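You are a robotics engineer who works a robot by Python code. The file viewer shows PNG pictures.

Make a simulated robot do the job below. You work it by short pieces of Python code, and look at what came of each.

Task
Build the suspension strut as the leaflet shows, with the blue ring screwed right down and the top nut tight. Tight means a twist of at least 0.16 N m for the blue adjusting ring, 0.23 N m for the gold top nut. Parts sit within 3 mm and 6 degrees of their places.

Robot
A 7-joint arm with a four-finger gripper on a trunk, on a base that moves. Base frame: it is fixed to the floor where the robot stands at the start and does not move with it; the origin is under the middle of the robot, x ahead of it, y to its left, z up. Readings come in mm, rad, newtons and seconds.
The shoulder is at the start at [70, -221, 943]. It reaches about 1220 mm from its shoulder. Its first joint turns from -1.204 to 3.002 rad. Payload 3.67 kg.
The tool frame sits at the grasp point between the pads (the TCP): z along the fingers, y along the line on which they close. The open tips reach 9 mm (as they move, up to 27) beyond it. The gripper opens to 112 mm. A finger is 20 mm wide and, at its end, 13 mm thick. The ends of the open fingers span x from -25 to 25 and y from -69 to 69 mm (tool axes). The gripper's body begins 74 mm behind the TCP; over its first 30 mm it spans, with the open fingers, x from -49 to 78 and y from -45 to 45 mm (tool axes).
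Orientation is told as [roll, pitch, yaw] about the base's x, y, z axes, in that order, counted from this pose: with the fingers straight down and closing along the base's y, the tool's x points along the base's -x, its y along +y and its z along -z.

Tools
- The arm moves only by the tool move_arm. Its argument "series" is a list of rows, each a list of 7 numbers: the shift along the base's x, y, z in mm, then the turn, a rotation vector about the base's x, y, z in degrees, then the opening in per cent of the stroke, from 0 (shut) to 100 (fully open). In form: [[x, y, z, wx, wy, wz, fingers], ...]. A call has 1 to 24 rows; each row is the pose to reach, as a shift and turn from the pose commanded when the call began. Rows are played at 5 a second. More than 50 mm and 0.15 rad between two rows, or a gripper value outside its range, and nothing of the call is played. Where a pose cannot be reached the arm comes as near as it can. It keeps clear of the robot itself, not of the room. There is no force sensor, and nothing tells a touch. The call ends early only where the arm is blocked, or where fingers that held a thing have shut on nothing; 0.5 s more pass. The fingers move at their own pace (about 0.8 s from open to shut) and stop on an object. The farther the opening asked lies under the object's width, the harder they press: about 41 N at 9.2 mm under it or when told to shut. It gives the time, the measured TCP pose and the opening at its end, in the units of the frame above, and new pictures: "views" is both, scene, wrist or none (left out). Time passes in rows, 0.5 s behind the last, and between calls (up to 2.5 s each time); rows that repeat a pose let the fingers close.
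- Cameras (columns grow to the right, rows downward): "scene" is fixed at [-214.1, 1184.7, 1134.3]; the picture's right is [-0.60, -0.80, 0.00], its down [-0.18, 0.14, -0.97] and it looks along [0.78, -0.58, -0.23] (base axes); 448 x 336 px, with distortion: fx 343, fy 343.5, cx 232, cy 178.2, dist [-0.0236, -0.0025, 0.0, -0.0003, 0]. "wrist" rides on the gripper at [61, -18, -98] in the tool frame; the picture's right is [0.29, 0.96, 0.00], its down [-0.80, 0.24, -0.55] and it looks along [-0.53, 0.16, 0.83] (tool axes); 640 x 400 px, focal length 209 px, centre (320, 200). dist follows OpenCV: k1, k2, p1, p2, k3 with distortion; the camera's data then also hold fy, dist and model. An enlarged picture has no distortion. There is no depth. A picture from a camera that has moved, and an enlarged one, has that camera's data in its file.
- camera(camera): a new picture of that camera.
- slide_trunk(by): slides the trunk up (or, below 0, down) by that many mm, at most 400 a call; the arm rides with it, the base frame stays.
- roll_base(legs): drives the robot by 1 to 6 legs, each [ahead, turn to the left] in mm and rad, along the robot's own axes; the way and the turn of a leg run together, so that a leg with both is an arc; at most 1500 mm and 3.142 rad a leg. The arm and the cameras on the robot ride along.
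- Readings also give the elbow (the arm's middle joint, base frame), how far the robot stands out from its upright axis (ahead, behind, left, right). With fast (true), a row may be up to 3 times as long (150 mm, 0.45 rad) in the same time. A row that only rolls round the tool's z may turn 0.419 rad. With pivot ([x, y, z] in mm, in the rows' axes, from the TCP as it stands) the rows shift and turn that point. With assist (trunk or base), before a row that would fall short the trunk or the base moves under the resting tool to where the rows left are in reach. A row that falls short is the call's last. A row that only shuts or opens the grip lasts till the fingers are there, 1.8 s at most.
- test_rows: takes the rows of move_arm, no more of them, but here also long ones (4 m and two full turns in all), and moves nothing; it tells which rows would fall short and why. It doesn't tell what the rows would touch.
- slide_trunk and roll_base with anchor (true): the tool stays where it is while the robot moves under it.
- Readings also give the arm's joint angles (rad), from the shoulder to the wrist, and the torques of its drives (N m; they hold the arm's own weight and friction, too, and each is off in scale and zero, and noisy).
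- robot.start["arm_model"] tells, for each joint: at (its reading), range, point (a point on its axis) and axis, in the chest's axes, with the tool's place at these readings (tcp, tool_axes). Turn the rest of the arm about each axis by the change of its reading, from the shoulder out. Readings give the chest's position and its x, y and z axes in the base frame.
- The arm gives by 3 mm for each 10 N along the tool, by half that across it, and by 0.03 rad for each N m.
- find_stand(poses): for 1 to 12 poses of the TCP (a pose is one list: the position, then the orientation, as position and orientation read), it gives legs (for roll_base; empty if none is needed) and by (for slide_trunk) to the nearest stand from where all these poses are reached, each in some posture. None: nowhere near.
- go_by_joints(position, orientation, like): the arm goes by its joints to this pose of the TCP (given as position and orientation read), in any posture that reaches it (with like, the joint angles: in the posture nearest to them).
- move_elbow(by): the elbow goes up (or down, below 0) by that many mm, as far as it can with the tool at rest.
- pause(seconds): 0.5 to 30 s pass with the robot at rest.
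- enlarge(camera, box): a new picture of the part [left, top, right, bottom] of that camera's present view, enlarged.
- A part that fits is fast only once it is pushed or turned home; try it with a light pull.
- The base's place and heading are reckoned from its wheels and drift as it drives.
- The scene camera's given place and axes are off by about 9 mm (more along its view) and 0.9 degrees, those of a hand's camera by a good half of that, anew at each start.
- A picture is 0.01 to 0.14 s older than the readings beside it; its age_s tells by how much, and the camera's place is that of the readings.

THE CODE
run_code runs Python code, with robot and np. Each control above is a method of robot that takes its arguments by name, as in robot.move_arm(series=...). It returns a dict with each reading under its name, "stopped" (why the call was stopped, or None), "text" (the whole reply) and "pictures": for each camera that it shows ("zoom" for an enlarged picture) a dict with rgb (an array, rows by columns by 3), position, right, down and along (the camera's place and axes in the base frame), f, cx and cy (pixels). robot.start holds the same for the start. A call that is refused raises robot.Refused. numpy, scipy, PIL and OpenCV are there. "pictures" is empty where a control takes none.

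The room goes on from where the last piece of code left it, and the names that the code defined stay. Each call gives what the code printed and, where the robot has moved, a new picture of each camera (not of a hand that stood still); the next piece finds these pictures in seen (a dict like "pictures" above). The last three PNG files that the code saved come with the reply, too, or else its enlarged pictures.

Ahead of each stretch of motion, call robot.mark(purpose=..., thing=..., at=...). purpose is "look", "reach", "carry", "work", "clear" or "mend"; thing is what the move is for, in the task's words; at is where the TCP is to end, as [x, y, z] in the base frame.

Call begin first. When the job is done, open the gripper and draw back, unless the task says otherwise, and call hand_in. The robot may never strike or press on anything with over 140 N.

Request:
begin()

```text
The code runs in /workdir/runs/start0.
t: 0.0
position: [449.0, 261.8, 1206.7]
orientation: [0.0, 0.0, 0.0]
grip_width: 111.9
joint angles: [2.286, 0.026, 1.801, 1.499, 2.292, 1.81, -1.492]
joint torques: [36.08, 11.47, 16.3, -12.08, -0.08, -0.25, 0.1]
elbow: [457.1, -200.2, 1292.1]
trunk travel left (down, up): [-391.0, 449.0]
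robot x, y, heading: [3.9, 2.6, 0.002]
stands out: [547.0, 280.0, 340.0, 300.0]
chest position: [0.4, -1.0, 943.5]
chest axes: [[1.0, 0.0, -0.0002], [0.0, 1.0, 0.0001], [0.0002, -0.0001, 1.0]]
at 0 s; pictures: scene, wrist
```

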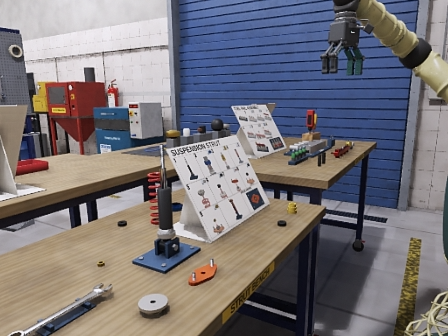

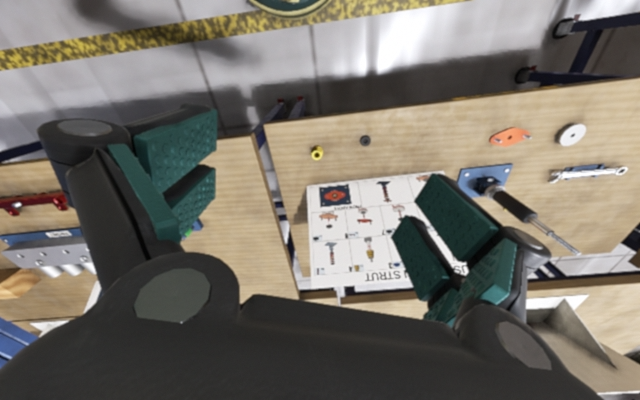

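```python
import numpy as np, cv2
from PIL import Image
print(robot.start.keys())
print(robot.start['text'])
print(robot.start['arm_model'])
for k,v in robot.start['pictures'].items():
    print(k,{a:b for a,b in v.items() if a!='rgb'})
r=robot.enlarge(camera='scene',box=[160,130,280,250])
z=r['pictures']['zoom']; print({a:b for a,b in z.items() if a!='rgb'}, z['rgb'].shape)
Image.fromarray(z['rgb']).save('a.png')
r=robot.enlarge(camera='scene',box=[0,130,336,336])
z=r['pictures']['zoom']; print({a:b for a,b in z.items() if a!='rgb'}, z['rgb'].shape)
Image.fromarray(z['rgb']).save('b.png')
r=robot.enlarge(camera='wrist',box=[280,80,640,305])
z=r['pictures']['zoom']; print({a:b for a,b in z.items() if a!='rgb'}, z['rgb'].shape)
Image.fromarray(z['rgb']).save('c.png')
```

```text
dict_keys(['stopped', 'text', 't', 'position', 'orientation', 'grip_width', 'joint angles', 'joint torques', 'elbow', 'trunk travel left (down, up)', 'robot x, y, heading', 'stands out', 'chest position', 'chest axes', 'pictures', 'arm_model'])
t: 0.0
position: [449.0, 261.8, 1206.7]
orientation: [0.0, 0.0, 0.0]
grip_width: 111.9
joint angles: [2.286, 0.026, 1.801, 1.499, 2.292, 1.81, -1.492]
joint torques: [36.08, 11.47, 16.3, -12.08, -0.08, -0.25, 0.1]
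elbow: [457.1, -200.2, 1292.1]
trunk travel left (down, up): [-391.0, 449.0]
robot x, y, heading: [3.9, 2.6, 0.002]
stands out: [547.0, 280.0, 340.0, 300.0]
chest position: [0.4, -1.0, 943.5]
chest axes: [[1.0, 0.0, -0.0002], [0.0, 1.0, 0.0001], [0.0002, -0.0001, 1.0]]
{'at': [2.28708, 0.02705, 1.80188, 1.49889, 2.29092, 1.80973, -1.49261], 'range': [[-1.15192, 2.96706], [-0.40143, 2.56563], [-2.56563, 2.56563], [0.03491, 2.51327], [-2.86234, 2.86234], [-2.00713, 2.00713], [-3.00197, 3.00197]], 'point': [[69.8, -136.1, 0.1], [69.8, -221.4, 0.1], [187.5, -225.6, 102.5], [457.1, -199.8, 348.4], [473.3, -54.6, 408.2], [448.5, 261.6, 485.4], [448.5, 261.6, 430.4]], 'axis': [[0.0, -1.0, 0.0001], [0.6567, -0.0001, -0.7542], [0.7539, -0.027, 0.6564], [-0.6439, -0.2288, 0.7301], [-0.076, 0.9686, 0.2366], [-0.9969, -0.0781, -0.0003], [0.0003, 0.0, -1.0]], 'slides': [False, False, False, False, False, False, False], 'tcp': [448.6, 261.6, 263.9], 'tool_axes': [[-1.0, 0.0001, -0.0003], [0.0001, 1.0, 0.0], [0.0003, 0.0, -1.0]]}
scene {'position': array([-214.1, 1184.7, 1134.3]), 'right': array([-0.5996, -0.8003,  0.    ]), 'down': array([-0.182 ,  0.1364, -0.9738]), 'along': array([ 0.7793, -0.5839, -0.2275]), 'f': 343.0, 'cx': 232.0, 'cy': 178.2, 'fy': 343.5, 'dist': array([-0.0236, -0.0025,  0.    , -0.0003,  0.    ]), 'model': 'radial', 'age_s': 0.094}
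wrist {'position': array([ 387.6,  242.3, 1303.9]), 'right': array([-2.882e-01,  9.576e-01,  7.000e-04]), 'down': array([0.797 , 0.2395, 0.5545]), 'along': array([ 0.5308,  0.1603, -0.8322]), 'f': 209.0, 'cx': 320.0, 'cy': 200.0, 'age_s': 0.033}
{'position': array([-214.1, 1184.7, 1134.3]), 'right': array([-0.5996, -0.8003,  0.    ]), 'down': array([-0.182 ,  0.1364, -0.9738]), 'along': array([ 0.7793, -0.5839, -0.2275]), 'f': 950.6, 'cx': 257.2, 'cy': 133.5, 'age_s': 0.094} (333, 448, 3)
{'position': array([-214.1, 1184.7, 1134.3]), 'right': array([-0.5996, -0.8003,  0.    ]), 'down': array([-0.182 ,  0.1364, -0.9738]), 'along': array([ 0.7793, -0.5839, -0.2275]), 'f': 450.8, 'cx': 310.1, 'cy': 93.1, 'age_s': 0.094} (333, 448, 3)
{'position': array([ 387.6,  242.3, 1303.9]), 'right': array([-2.882e-01,  9.576e-01,  7.000e-04]), 'down': array([0.797 , 0.2395, 0.5545]), 'along': array([ 0.5308,  0.1603, -0.8322]), 'f': 371.5, 'cx': 71.1, 'cy': 213.3, 'age_s': 0.033} (400, 640, 3)
at 0 s; pictures: a.png, b.png, c.png
```

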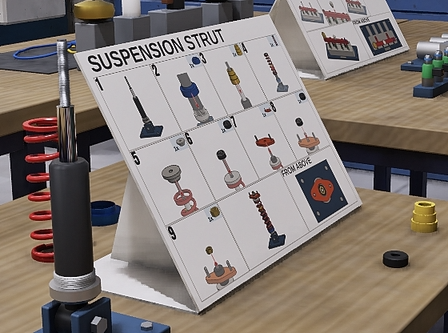

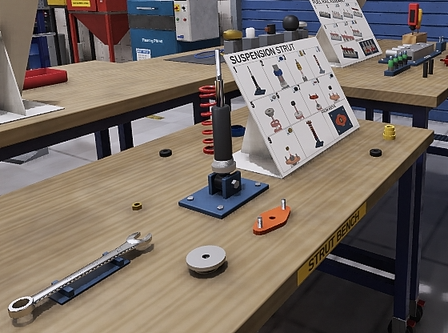

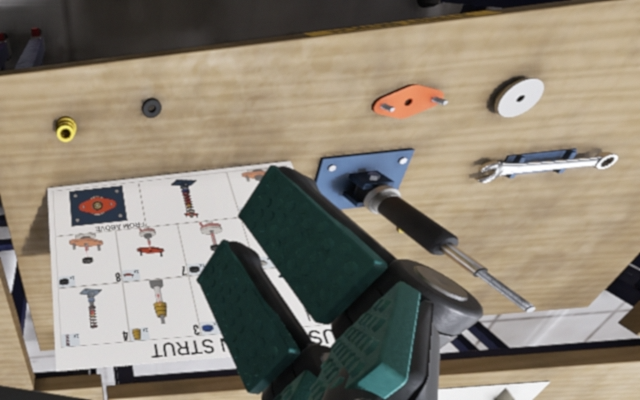

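```python
def zoom(cam,box,name=None,up=2):
    r=robot.enlarge(camera=cam,box=list(box))
    z=r['pictures']['zoom']
    if name:
        im=Image.fromarray(z['rgb']); im=im.resize((int(im.width*up),int(im.height*up)),Image.LANCZOS); im.save(name)
    return z
za=zoom('scene',[170,138,244,194],'a.png',3)
zb=zoom('scene',[185,165,259,221],'b.png',3)
zc=zoom('scene',[195,185,269,241],'c.png',3)
print(za['f'],za['rgb'].shape)
```

```text
2038.2 (333, 448, 3)
at 0 s; pictures: a.png, b.png, c.png
```

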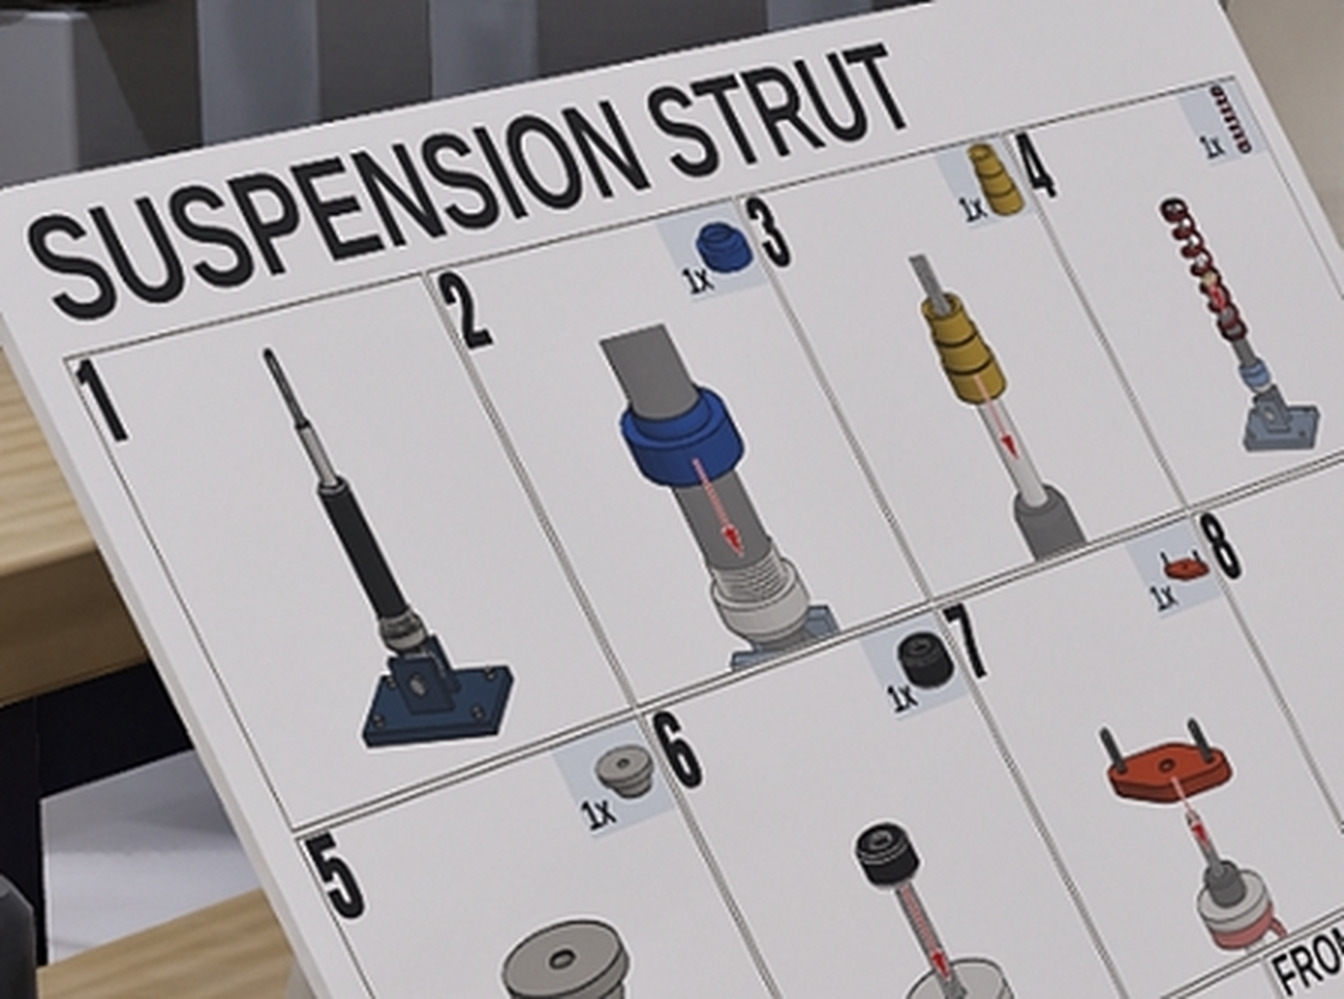

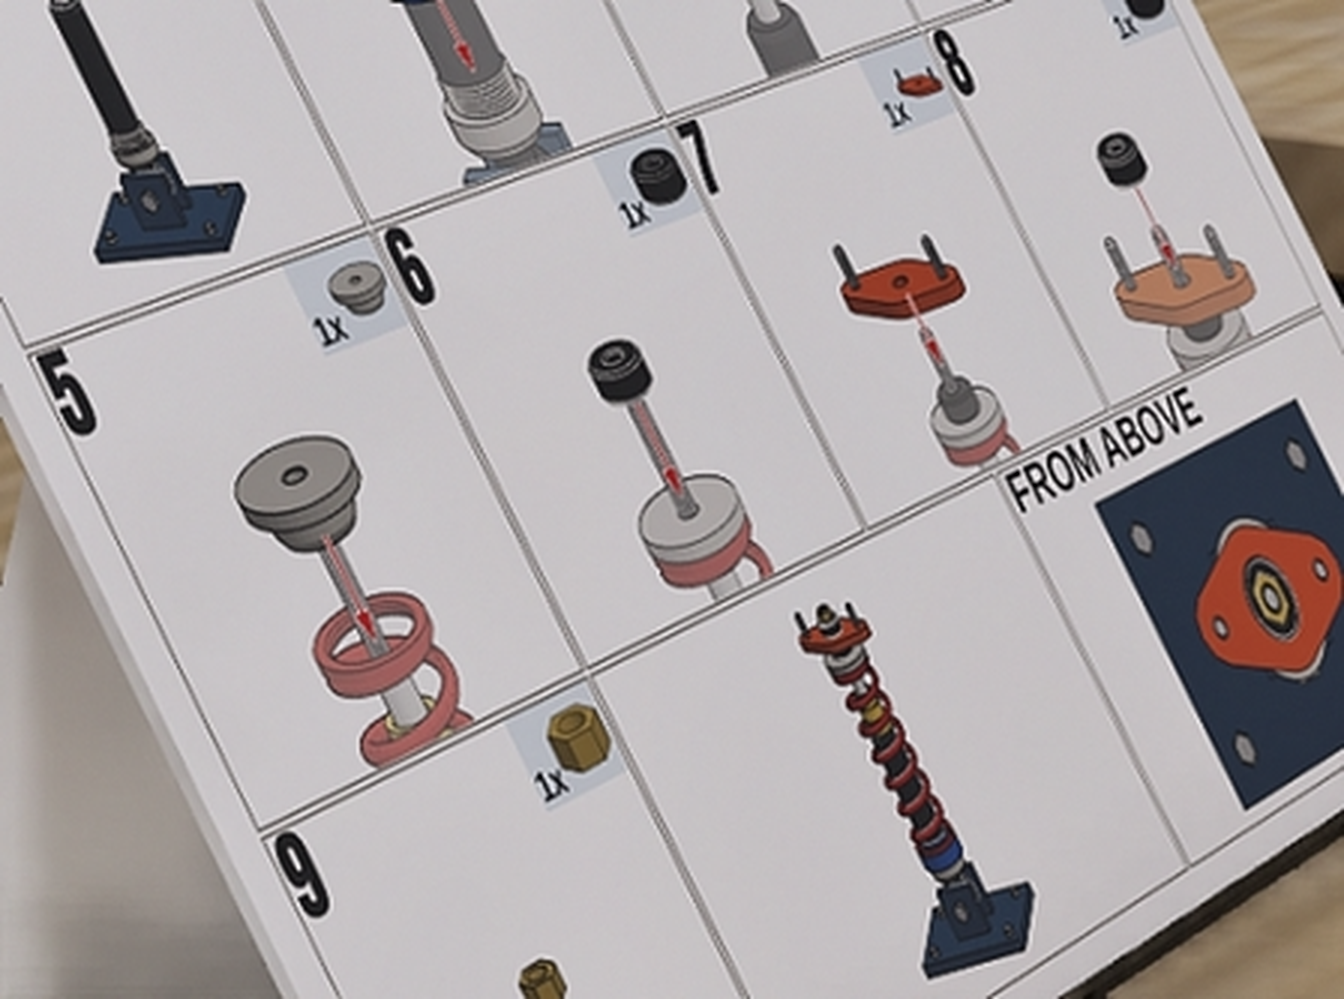

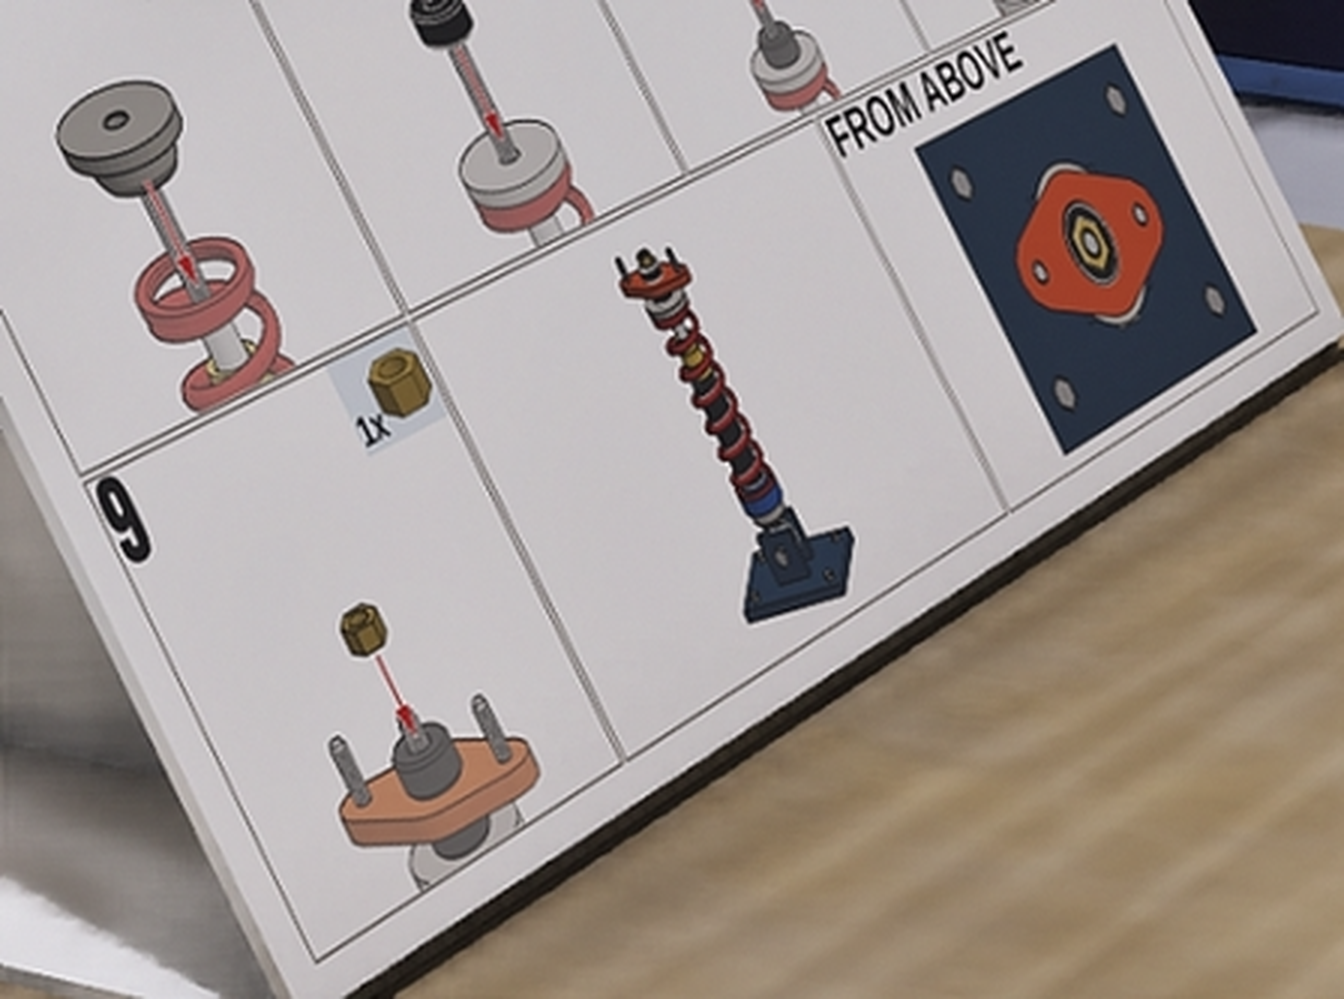

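```python
s1=zoom('scene',[120,140,210,208],'a.png',3)
s2=zoom('scene',[120,205,210,273],'b.png',3)
s3=zoom('scene',[130,255,220,323],'c.png',3)
```

```text
at 0 s; pictures: a.png, b.png, c.png
```

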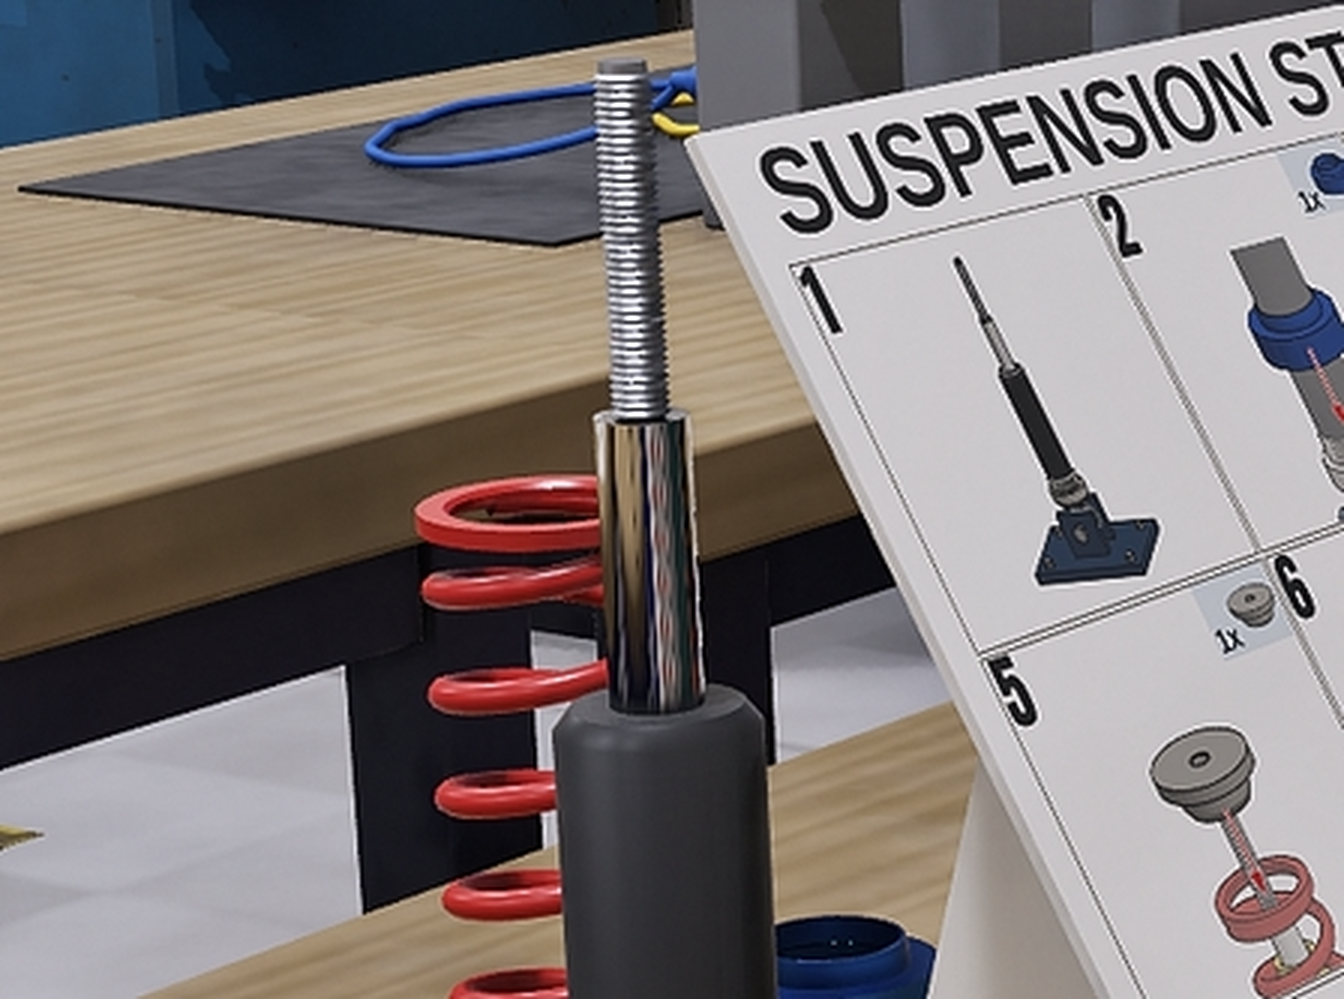

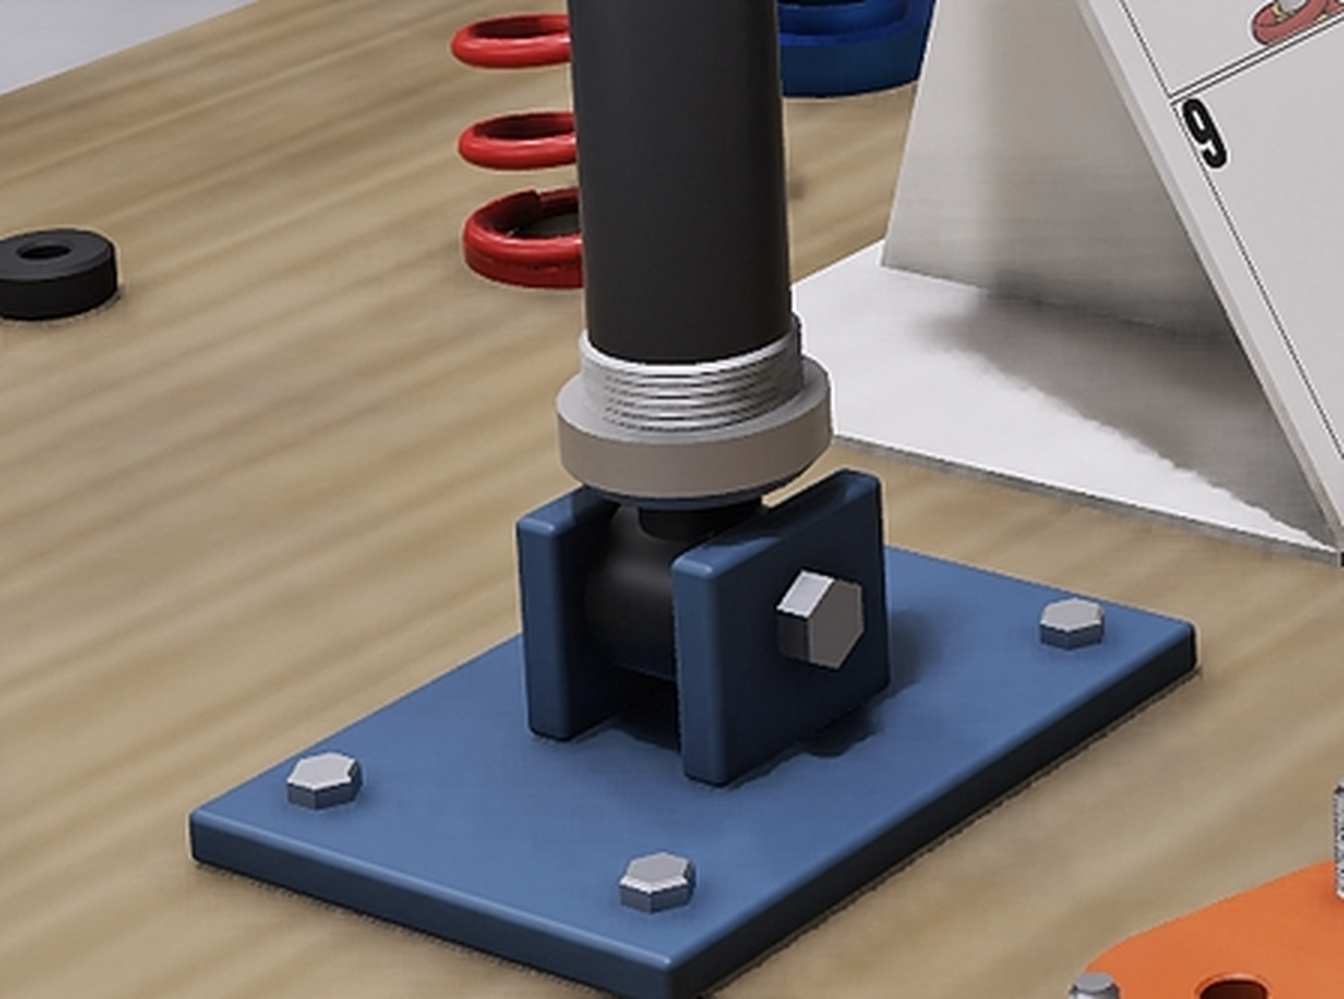

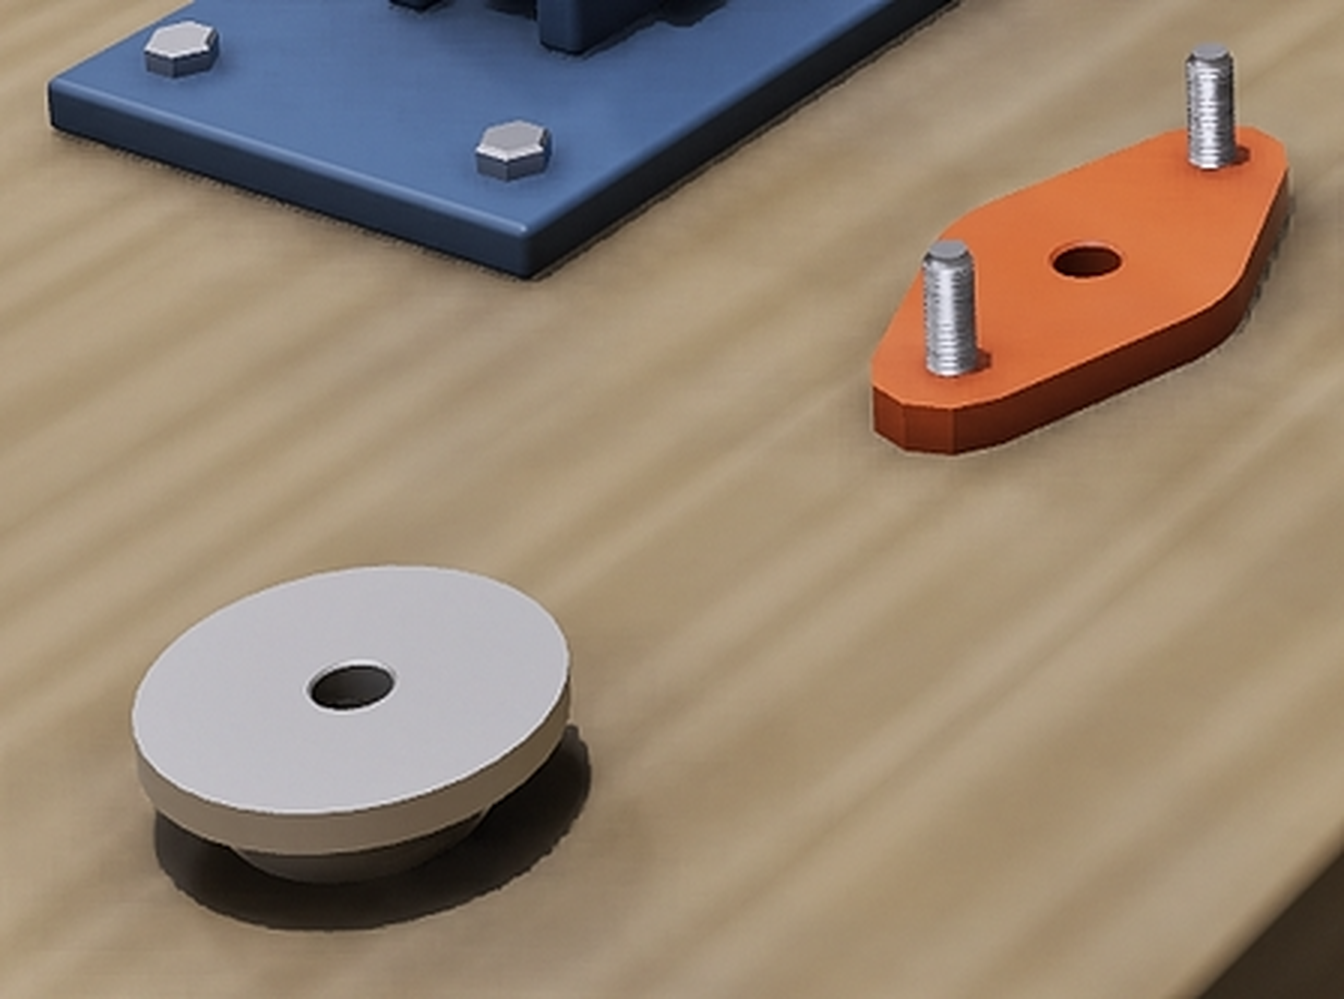

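```python
w1=zoom('wrist',[440,150,600,260],'a.png',2)
w2=zoom('wrist',[480,110,640,210],'b.png',2)
w3=zoom('wrist',[290,125,420,215],'c.png',2)
for w in (w1,w2,w3): print(w['rgb'].shape,w['f'],w['cx'],w['cy'])
```

```text
(400, 640, 3) 759.9 -407.3 181.8
(400, 640, 3) 835.9 -640.0 360.0
(400, 640, 3) 928.7 164.4 333.3
at 0 s; pictures: a.png, b.png, c.png
```

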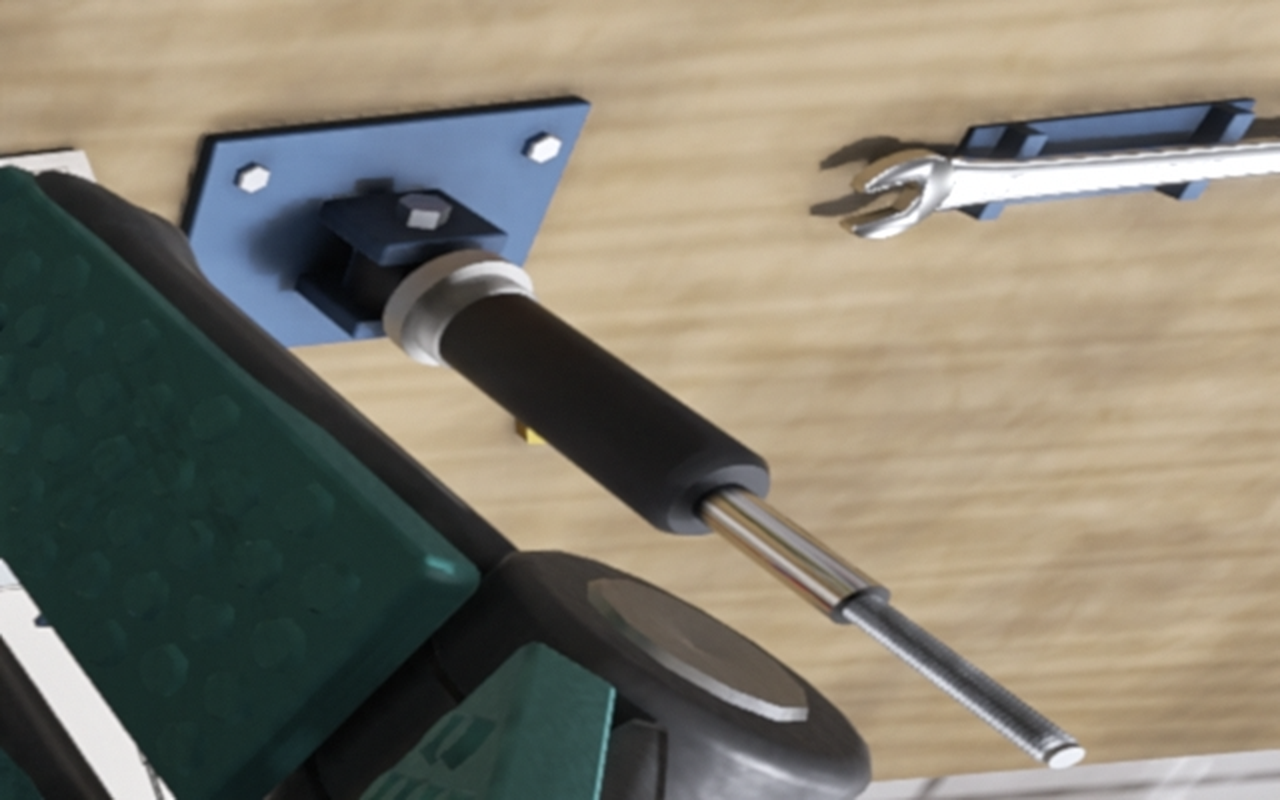

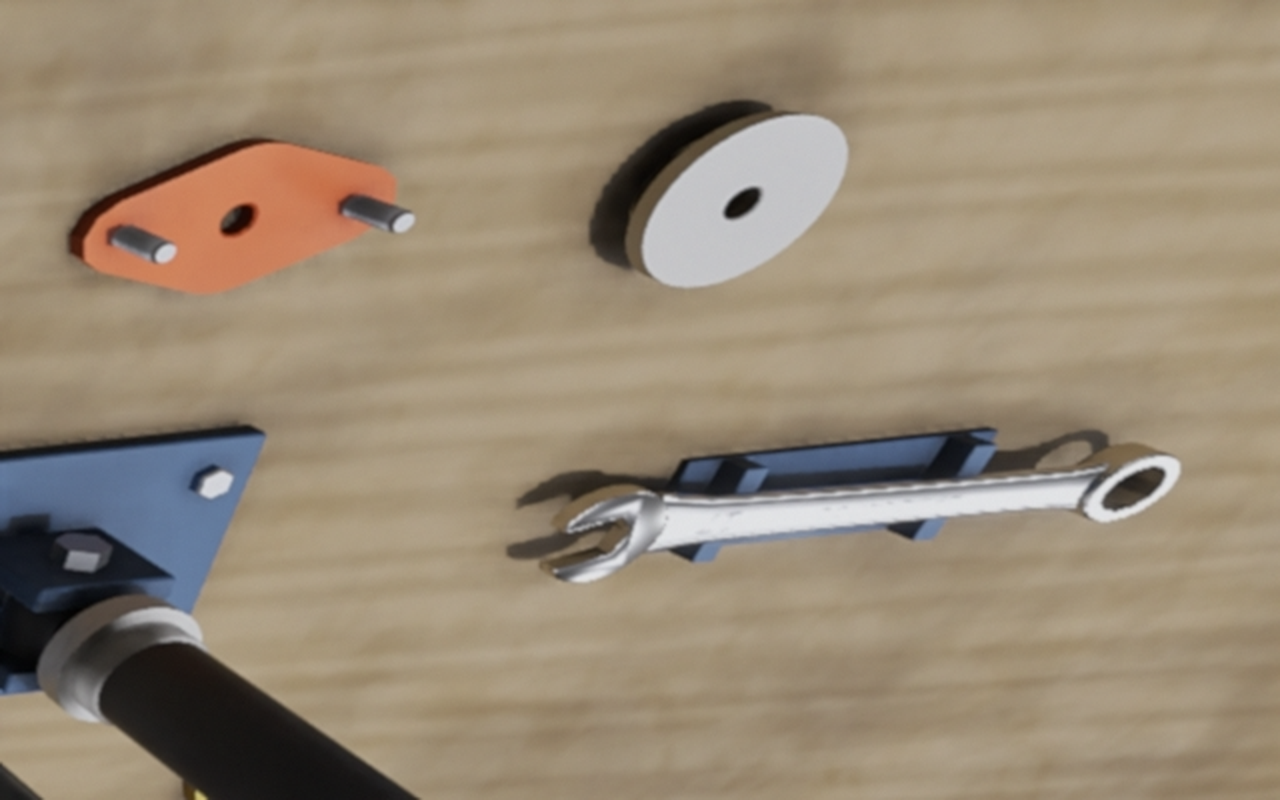

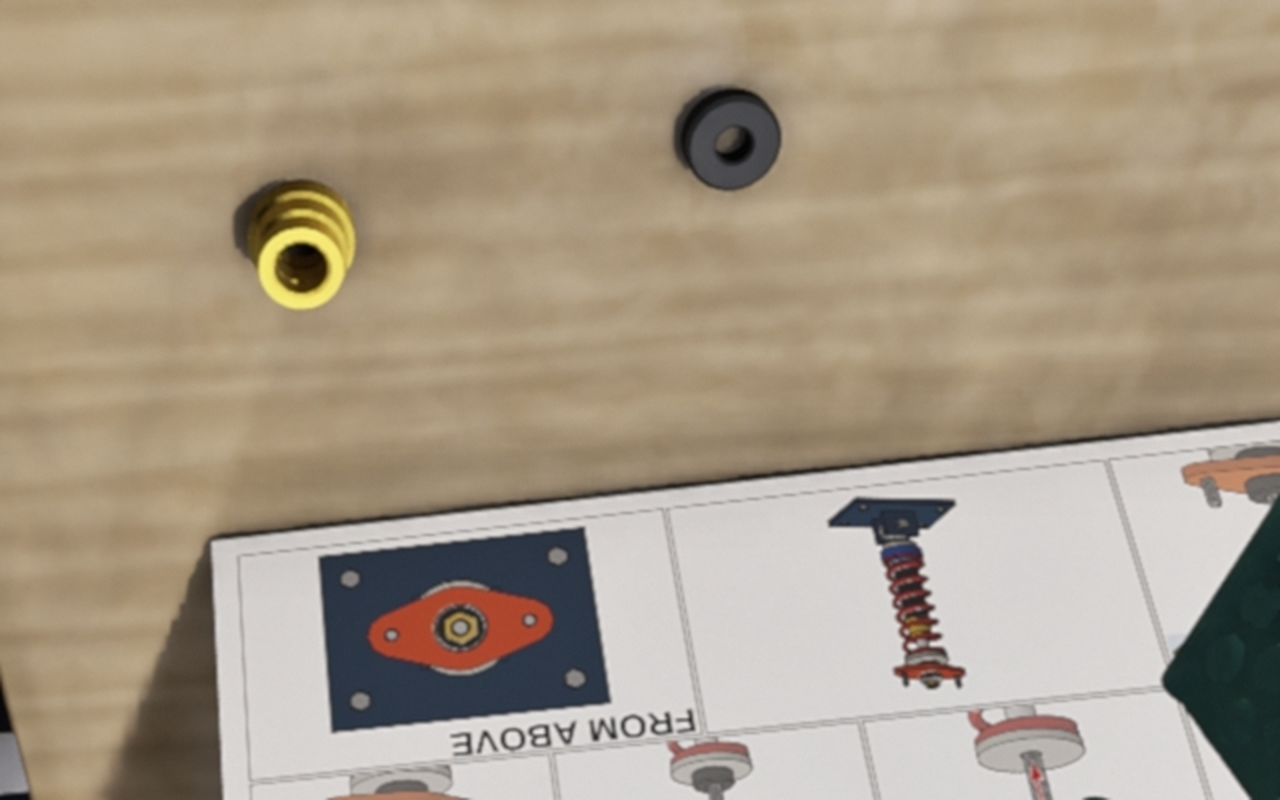

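```python
np.set_printoptions(precision=2,suppress=True)
def ray(c,u,v,up=1):
    u=u/up; v=v/up
    d=np.array(c['along'])+np.array(c['right'])*(u-c['cx'])/c['f']+np.array(c['down'])*(v-c['cy'])/c.get('fy',c['f'])
    return np.array(c['position'],float), d/np.linalg.norm(d)
def tri(*rays):
    A=np.zeros((3,3));b=np.zeros(3)
    for o,d in rays:
        M=np.eye(3)-np.outer(d,d);A+=M;b+=M@o
    p=np.linalg.solve(A,b)
    return p,[round(float(np.linalg.norm(np.cross(p-o,d))),2) for o,d in rays]
def onz(r,z):
    o,d=r; return o+d*(z-o[2])/d[2]
def proj(c,p,up=1):
    q=np.array(p,float)-c['position']
    zz=q@c['along']
    return np.stack([(c['cx']+c['f']*(q@c['right'])/zz)*up,(c['cy']+c.get('fy',c['f'])*(q@c['down'])/zz)*up],-1)
obs0={
'rodtop':((s1,621,64,3),(w1,1066,757,2)),
'shoulder':((s1,640,415,3),(w1,864,605,2)),
'bodytop':((s1,657,703,3),(w1,725,506,2)),
'boltFR':((s2,1072,613,3),(w1,255,179,2)),
'boltFL':((s2,657,871,3),(w1,544,149,2)),
'seat':((s3,351,687,3),(w2,743,203,2)),
'mount':((s3,1087,260,3),(w2,238,220,2)),
'studL':((s3,948,251,3),(w2,403,222,2)),
'studR':((s3,1210,52,3),(w2,165,253,2)),
}
for k,(a,b) in obs0.items(): print(k,*tri(ray(*a),ray(*b)))
s4=zoom('scene',[255,185,329,241],'a.png',3)
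s5=zoom('scene',[70,215,144,271],'b.png',3)
s6=zoom('scene',[0,250,120,336],'c.png',3)
```

```text
rodtop [ 546.04  825.73 1022.49] [3.53, 3.53]
shoulder [545.91 824.82 963.39] [3.96, 3.96]
bodytop [546.81 823.99 914.08] [3.24, 3.24]
boltFR [536.24 752.52 739.65] [4.65, 4.65]
boltFL [490.76 858.33 738.78] [4.87, 4.87]
seat [354.72 947.27 741.7 ] [5.58, 5.58]
mount [408.81 796.68 732.55] [5.3, 5.3]
studL [392.94 831.35 752.09] [5.46, 5.46]
studR [424.26 762.39 752.69] [5.28, 5.28]
at 0 s; pictures: a.png, b.png, c.png
```

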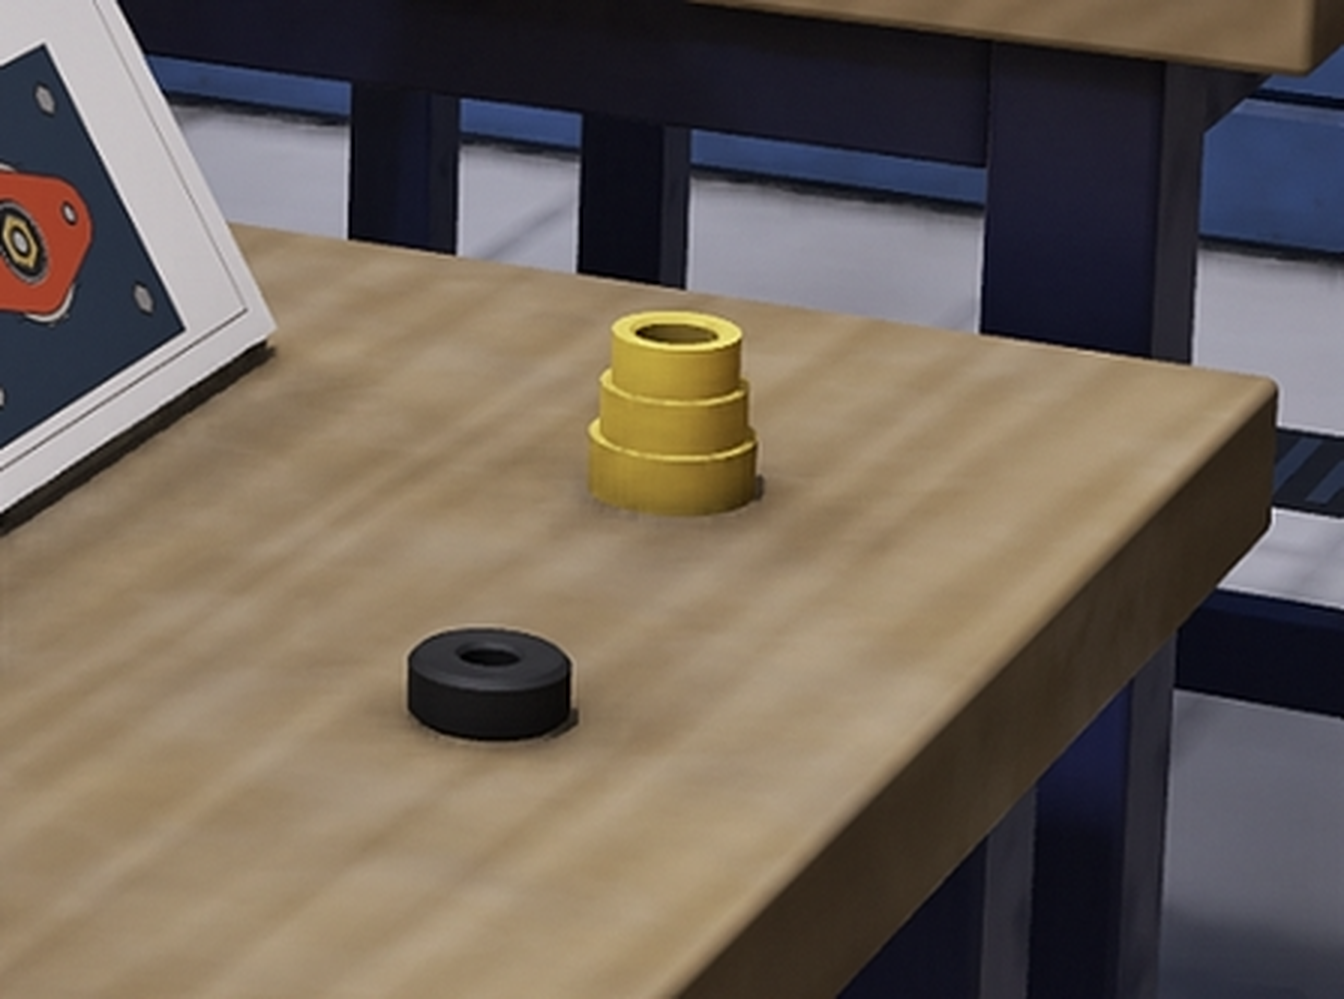

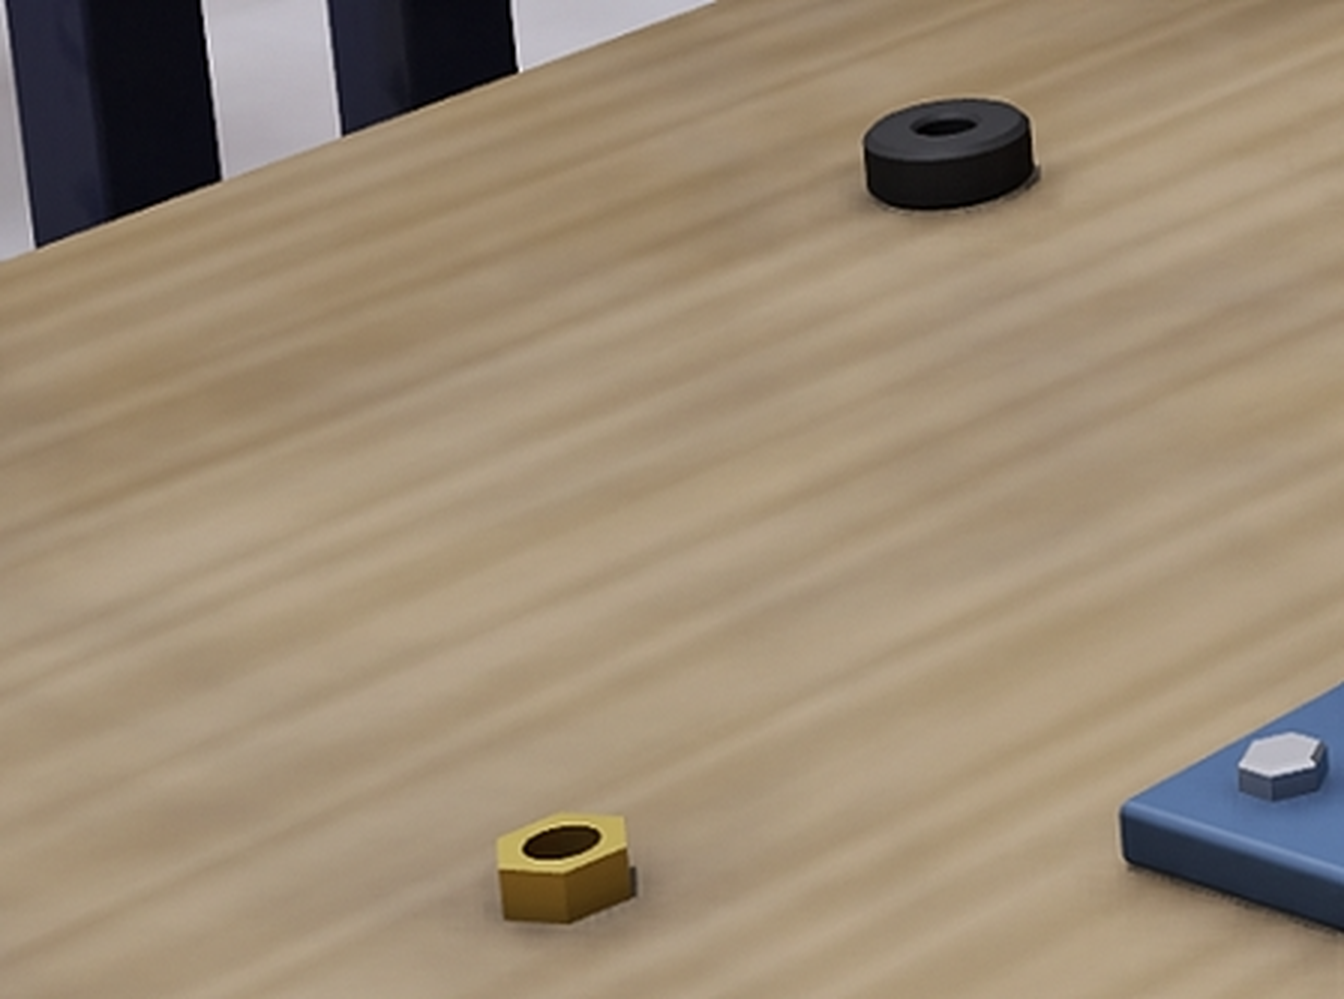

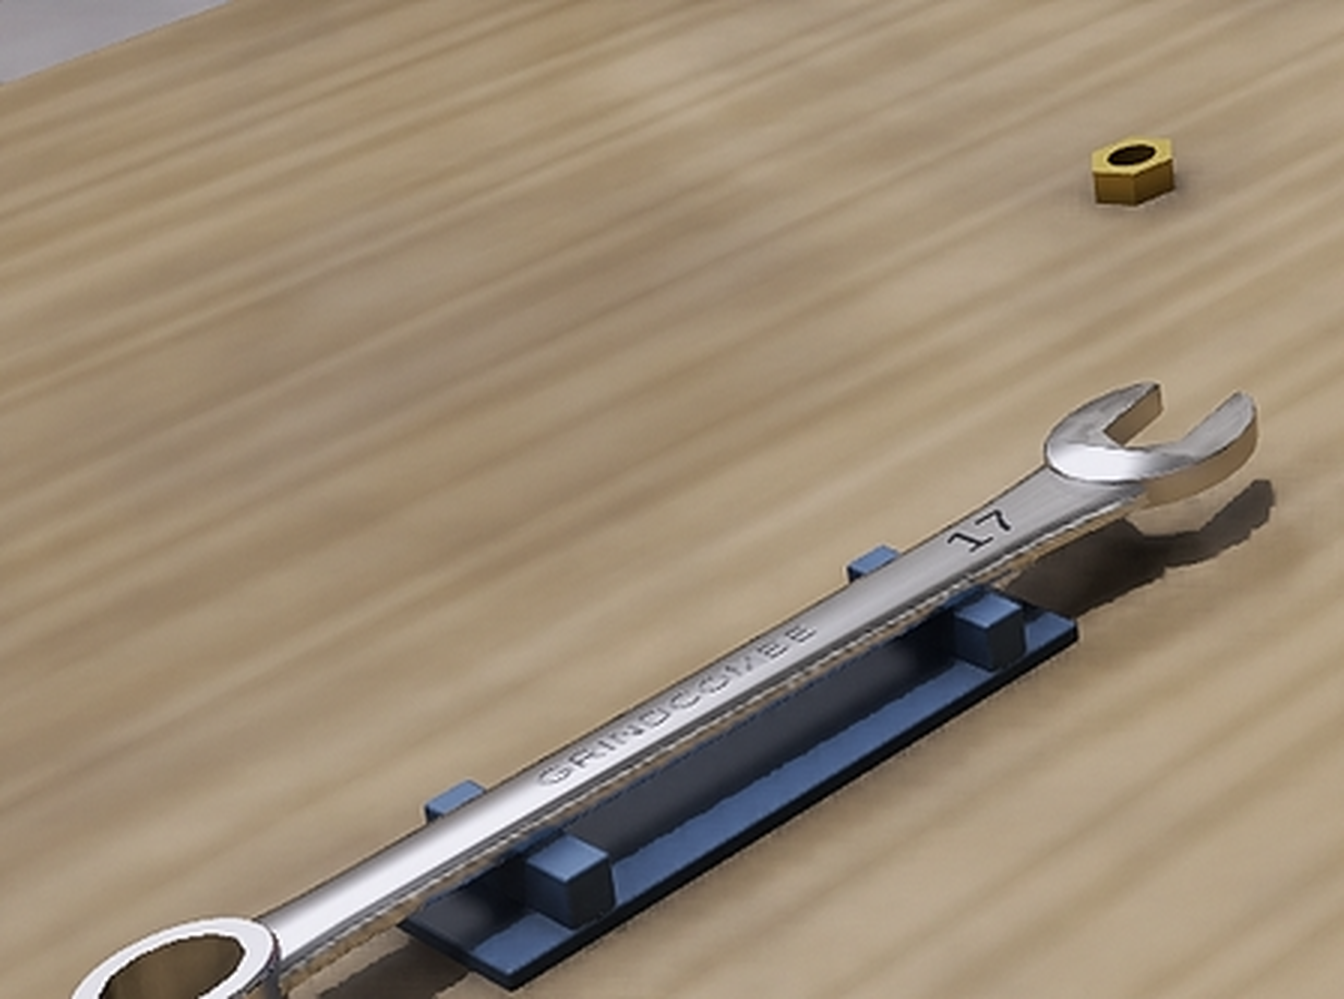

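```python
obs0['yellow']=((s4,677,332,3),(w3,302,268,2))
obs0['bushA']=((s4,489,656,3),(w3,733,143,2))
obs0['leafBR']=((s4,275,330,3),(w3,212,540,2))
for k in ['yellow','bushA','leafBR']:
    a,b=obs0[k];print(k,*tri(ray(*a),ray(*b)))
zt=725
print('bushB',onz(ray(s5,945,125,3),zt+10))
print('nut',onz(ray(s5,561,842,3),zt+8))
print('spring base',onz(ray(s2,570,250,3),zt))
print('ring',onz(ray(s1,825,940,3),zt+22))
print('corner',onz(ray(s4,1277,380,3),zt), onz(ray(s4,680,990,3),zt), onz(ray(s3,1200,990,3),zt), onz(ray(s4,240,225,3),zt))
print('far edge',onz(ray(s5,0,262,3),zt),onz(ray(s5,715,0,3),zt))
S0=zoom('scene',[0,0,448,336],'a.png',3)
W0=zoom('wrist',[0,0,640,400],'b.png',2)
s7=zoom('scene',[300,0,420,90],'c.png',3)
```

```text
yellow [598.51 298.91 762.39] [4.2, 4.2]
bushA [530.82 417.66 739.14] [4.93, 4.93]
leafBR [715.98 299.63 733.18] [4.08, 4.08]
bushB [861.52 833.89 735.  ]
nut [614.48 976.49 733.  ]
spring base [815.54 727.45 725.  ]
ring [899.04 616.53 747.  ]
corner [584.25 129.51 725.  ] [433.04 476.53 725.  ] [259.33 878.89 725.  ] [808.6 229.2 725. ]
far edge [921.38 986.2  725.  ] [987.87 837.32 725.  ]
at 0 s; pictures: a.png, b.png, c.png
```

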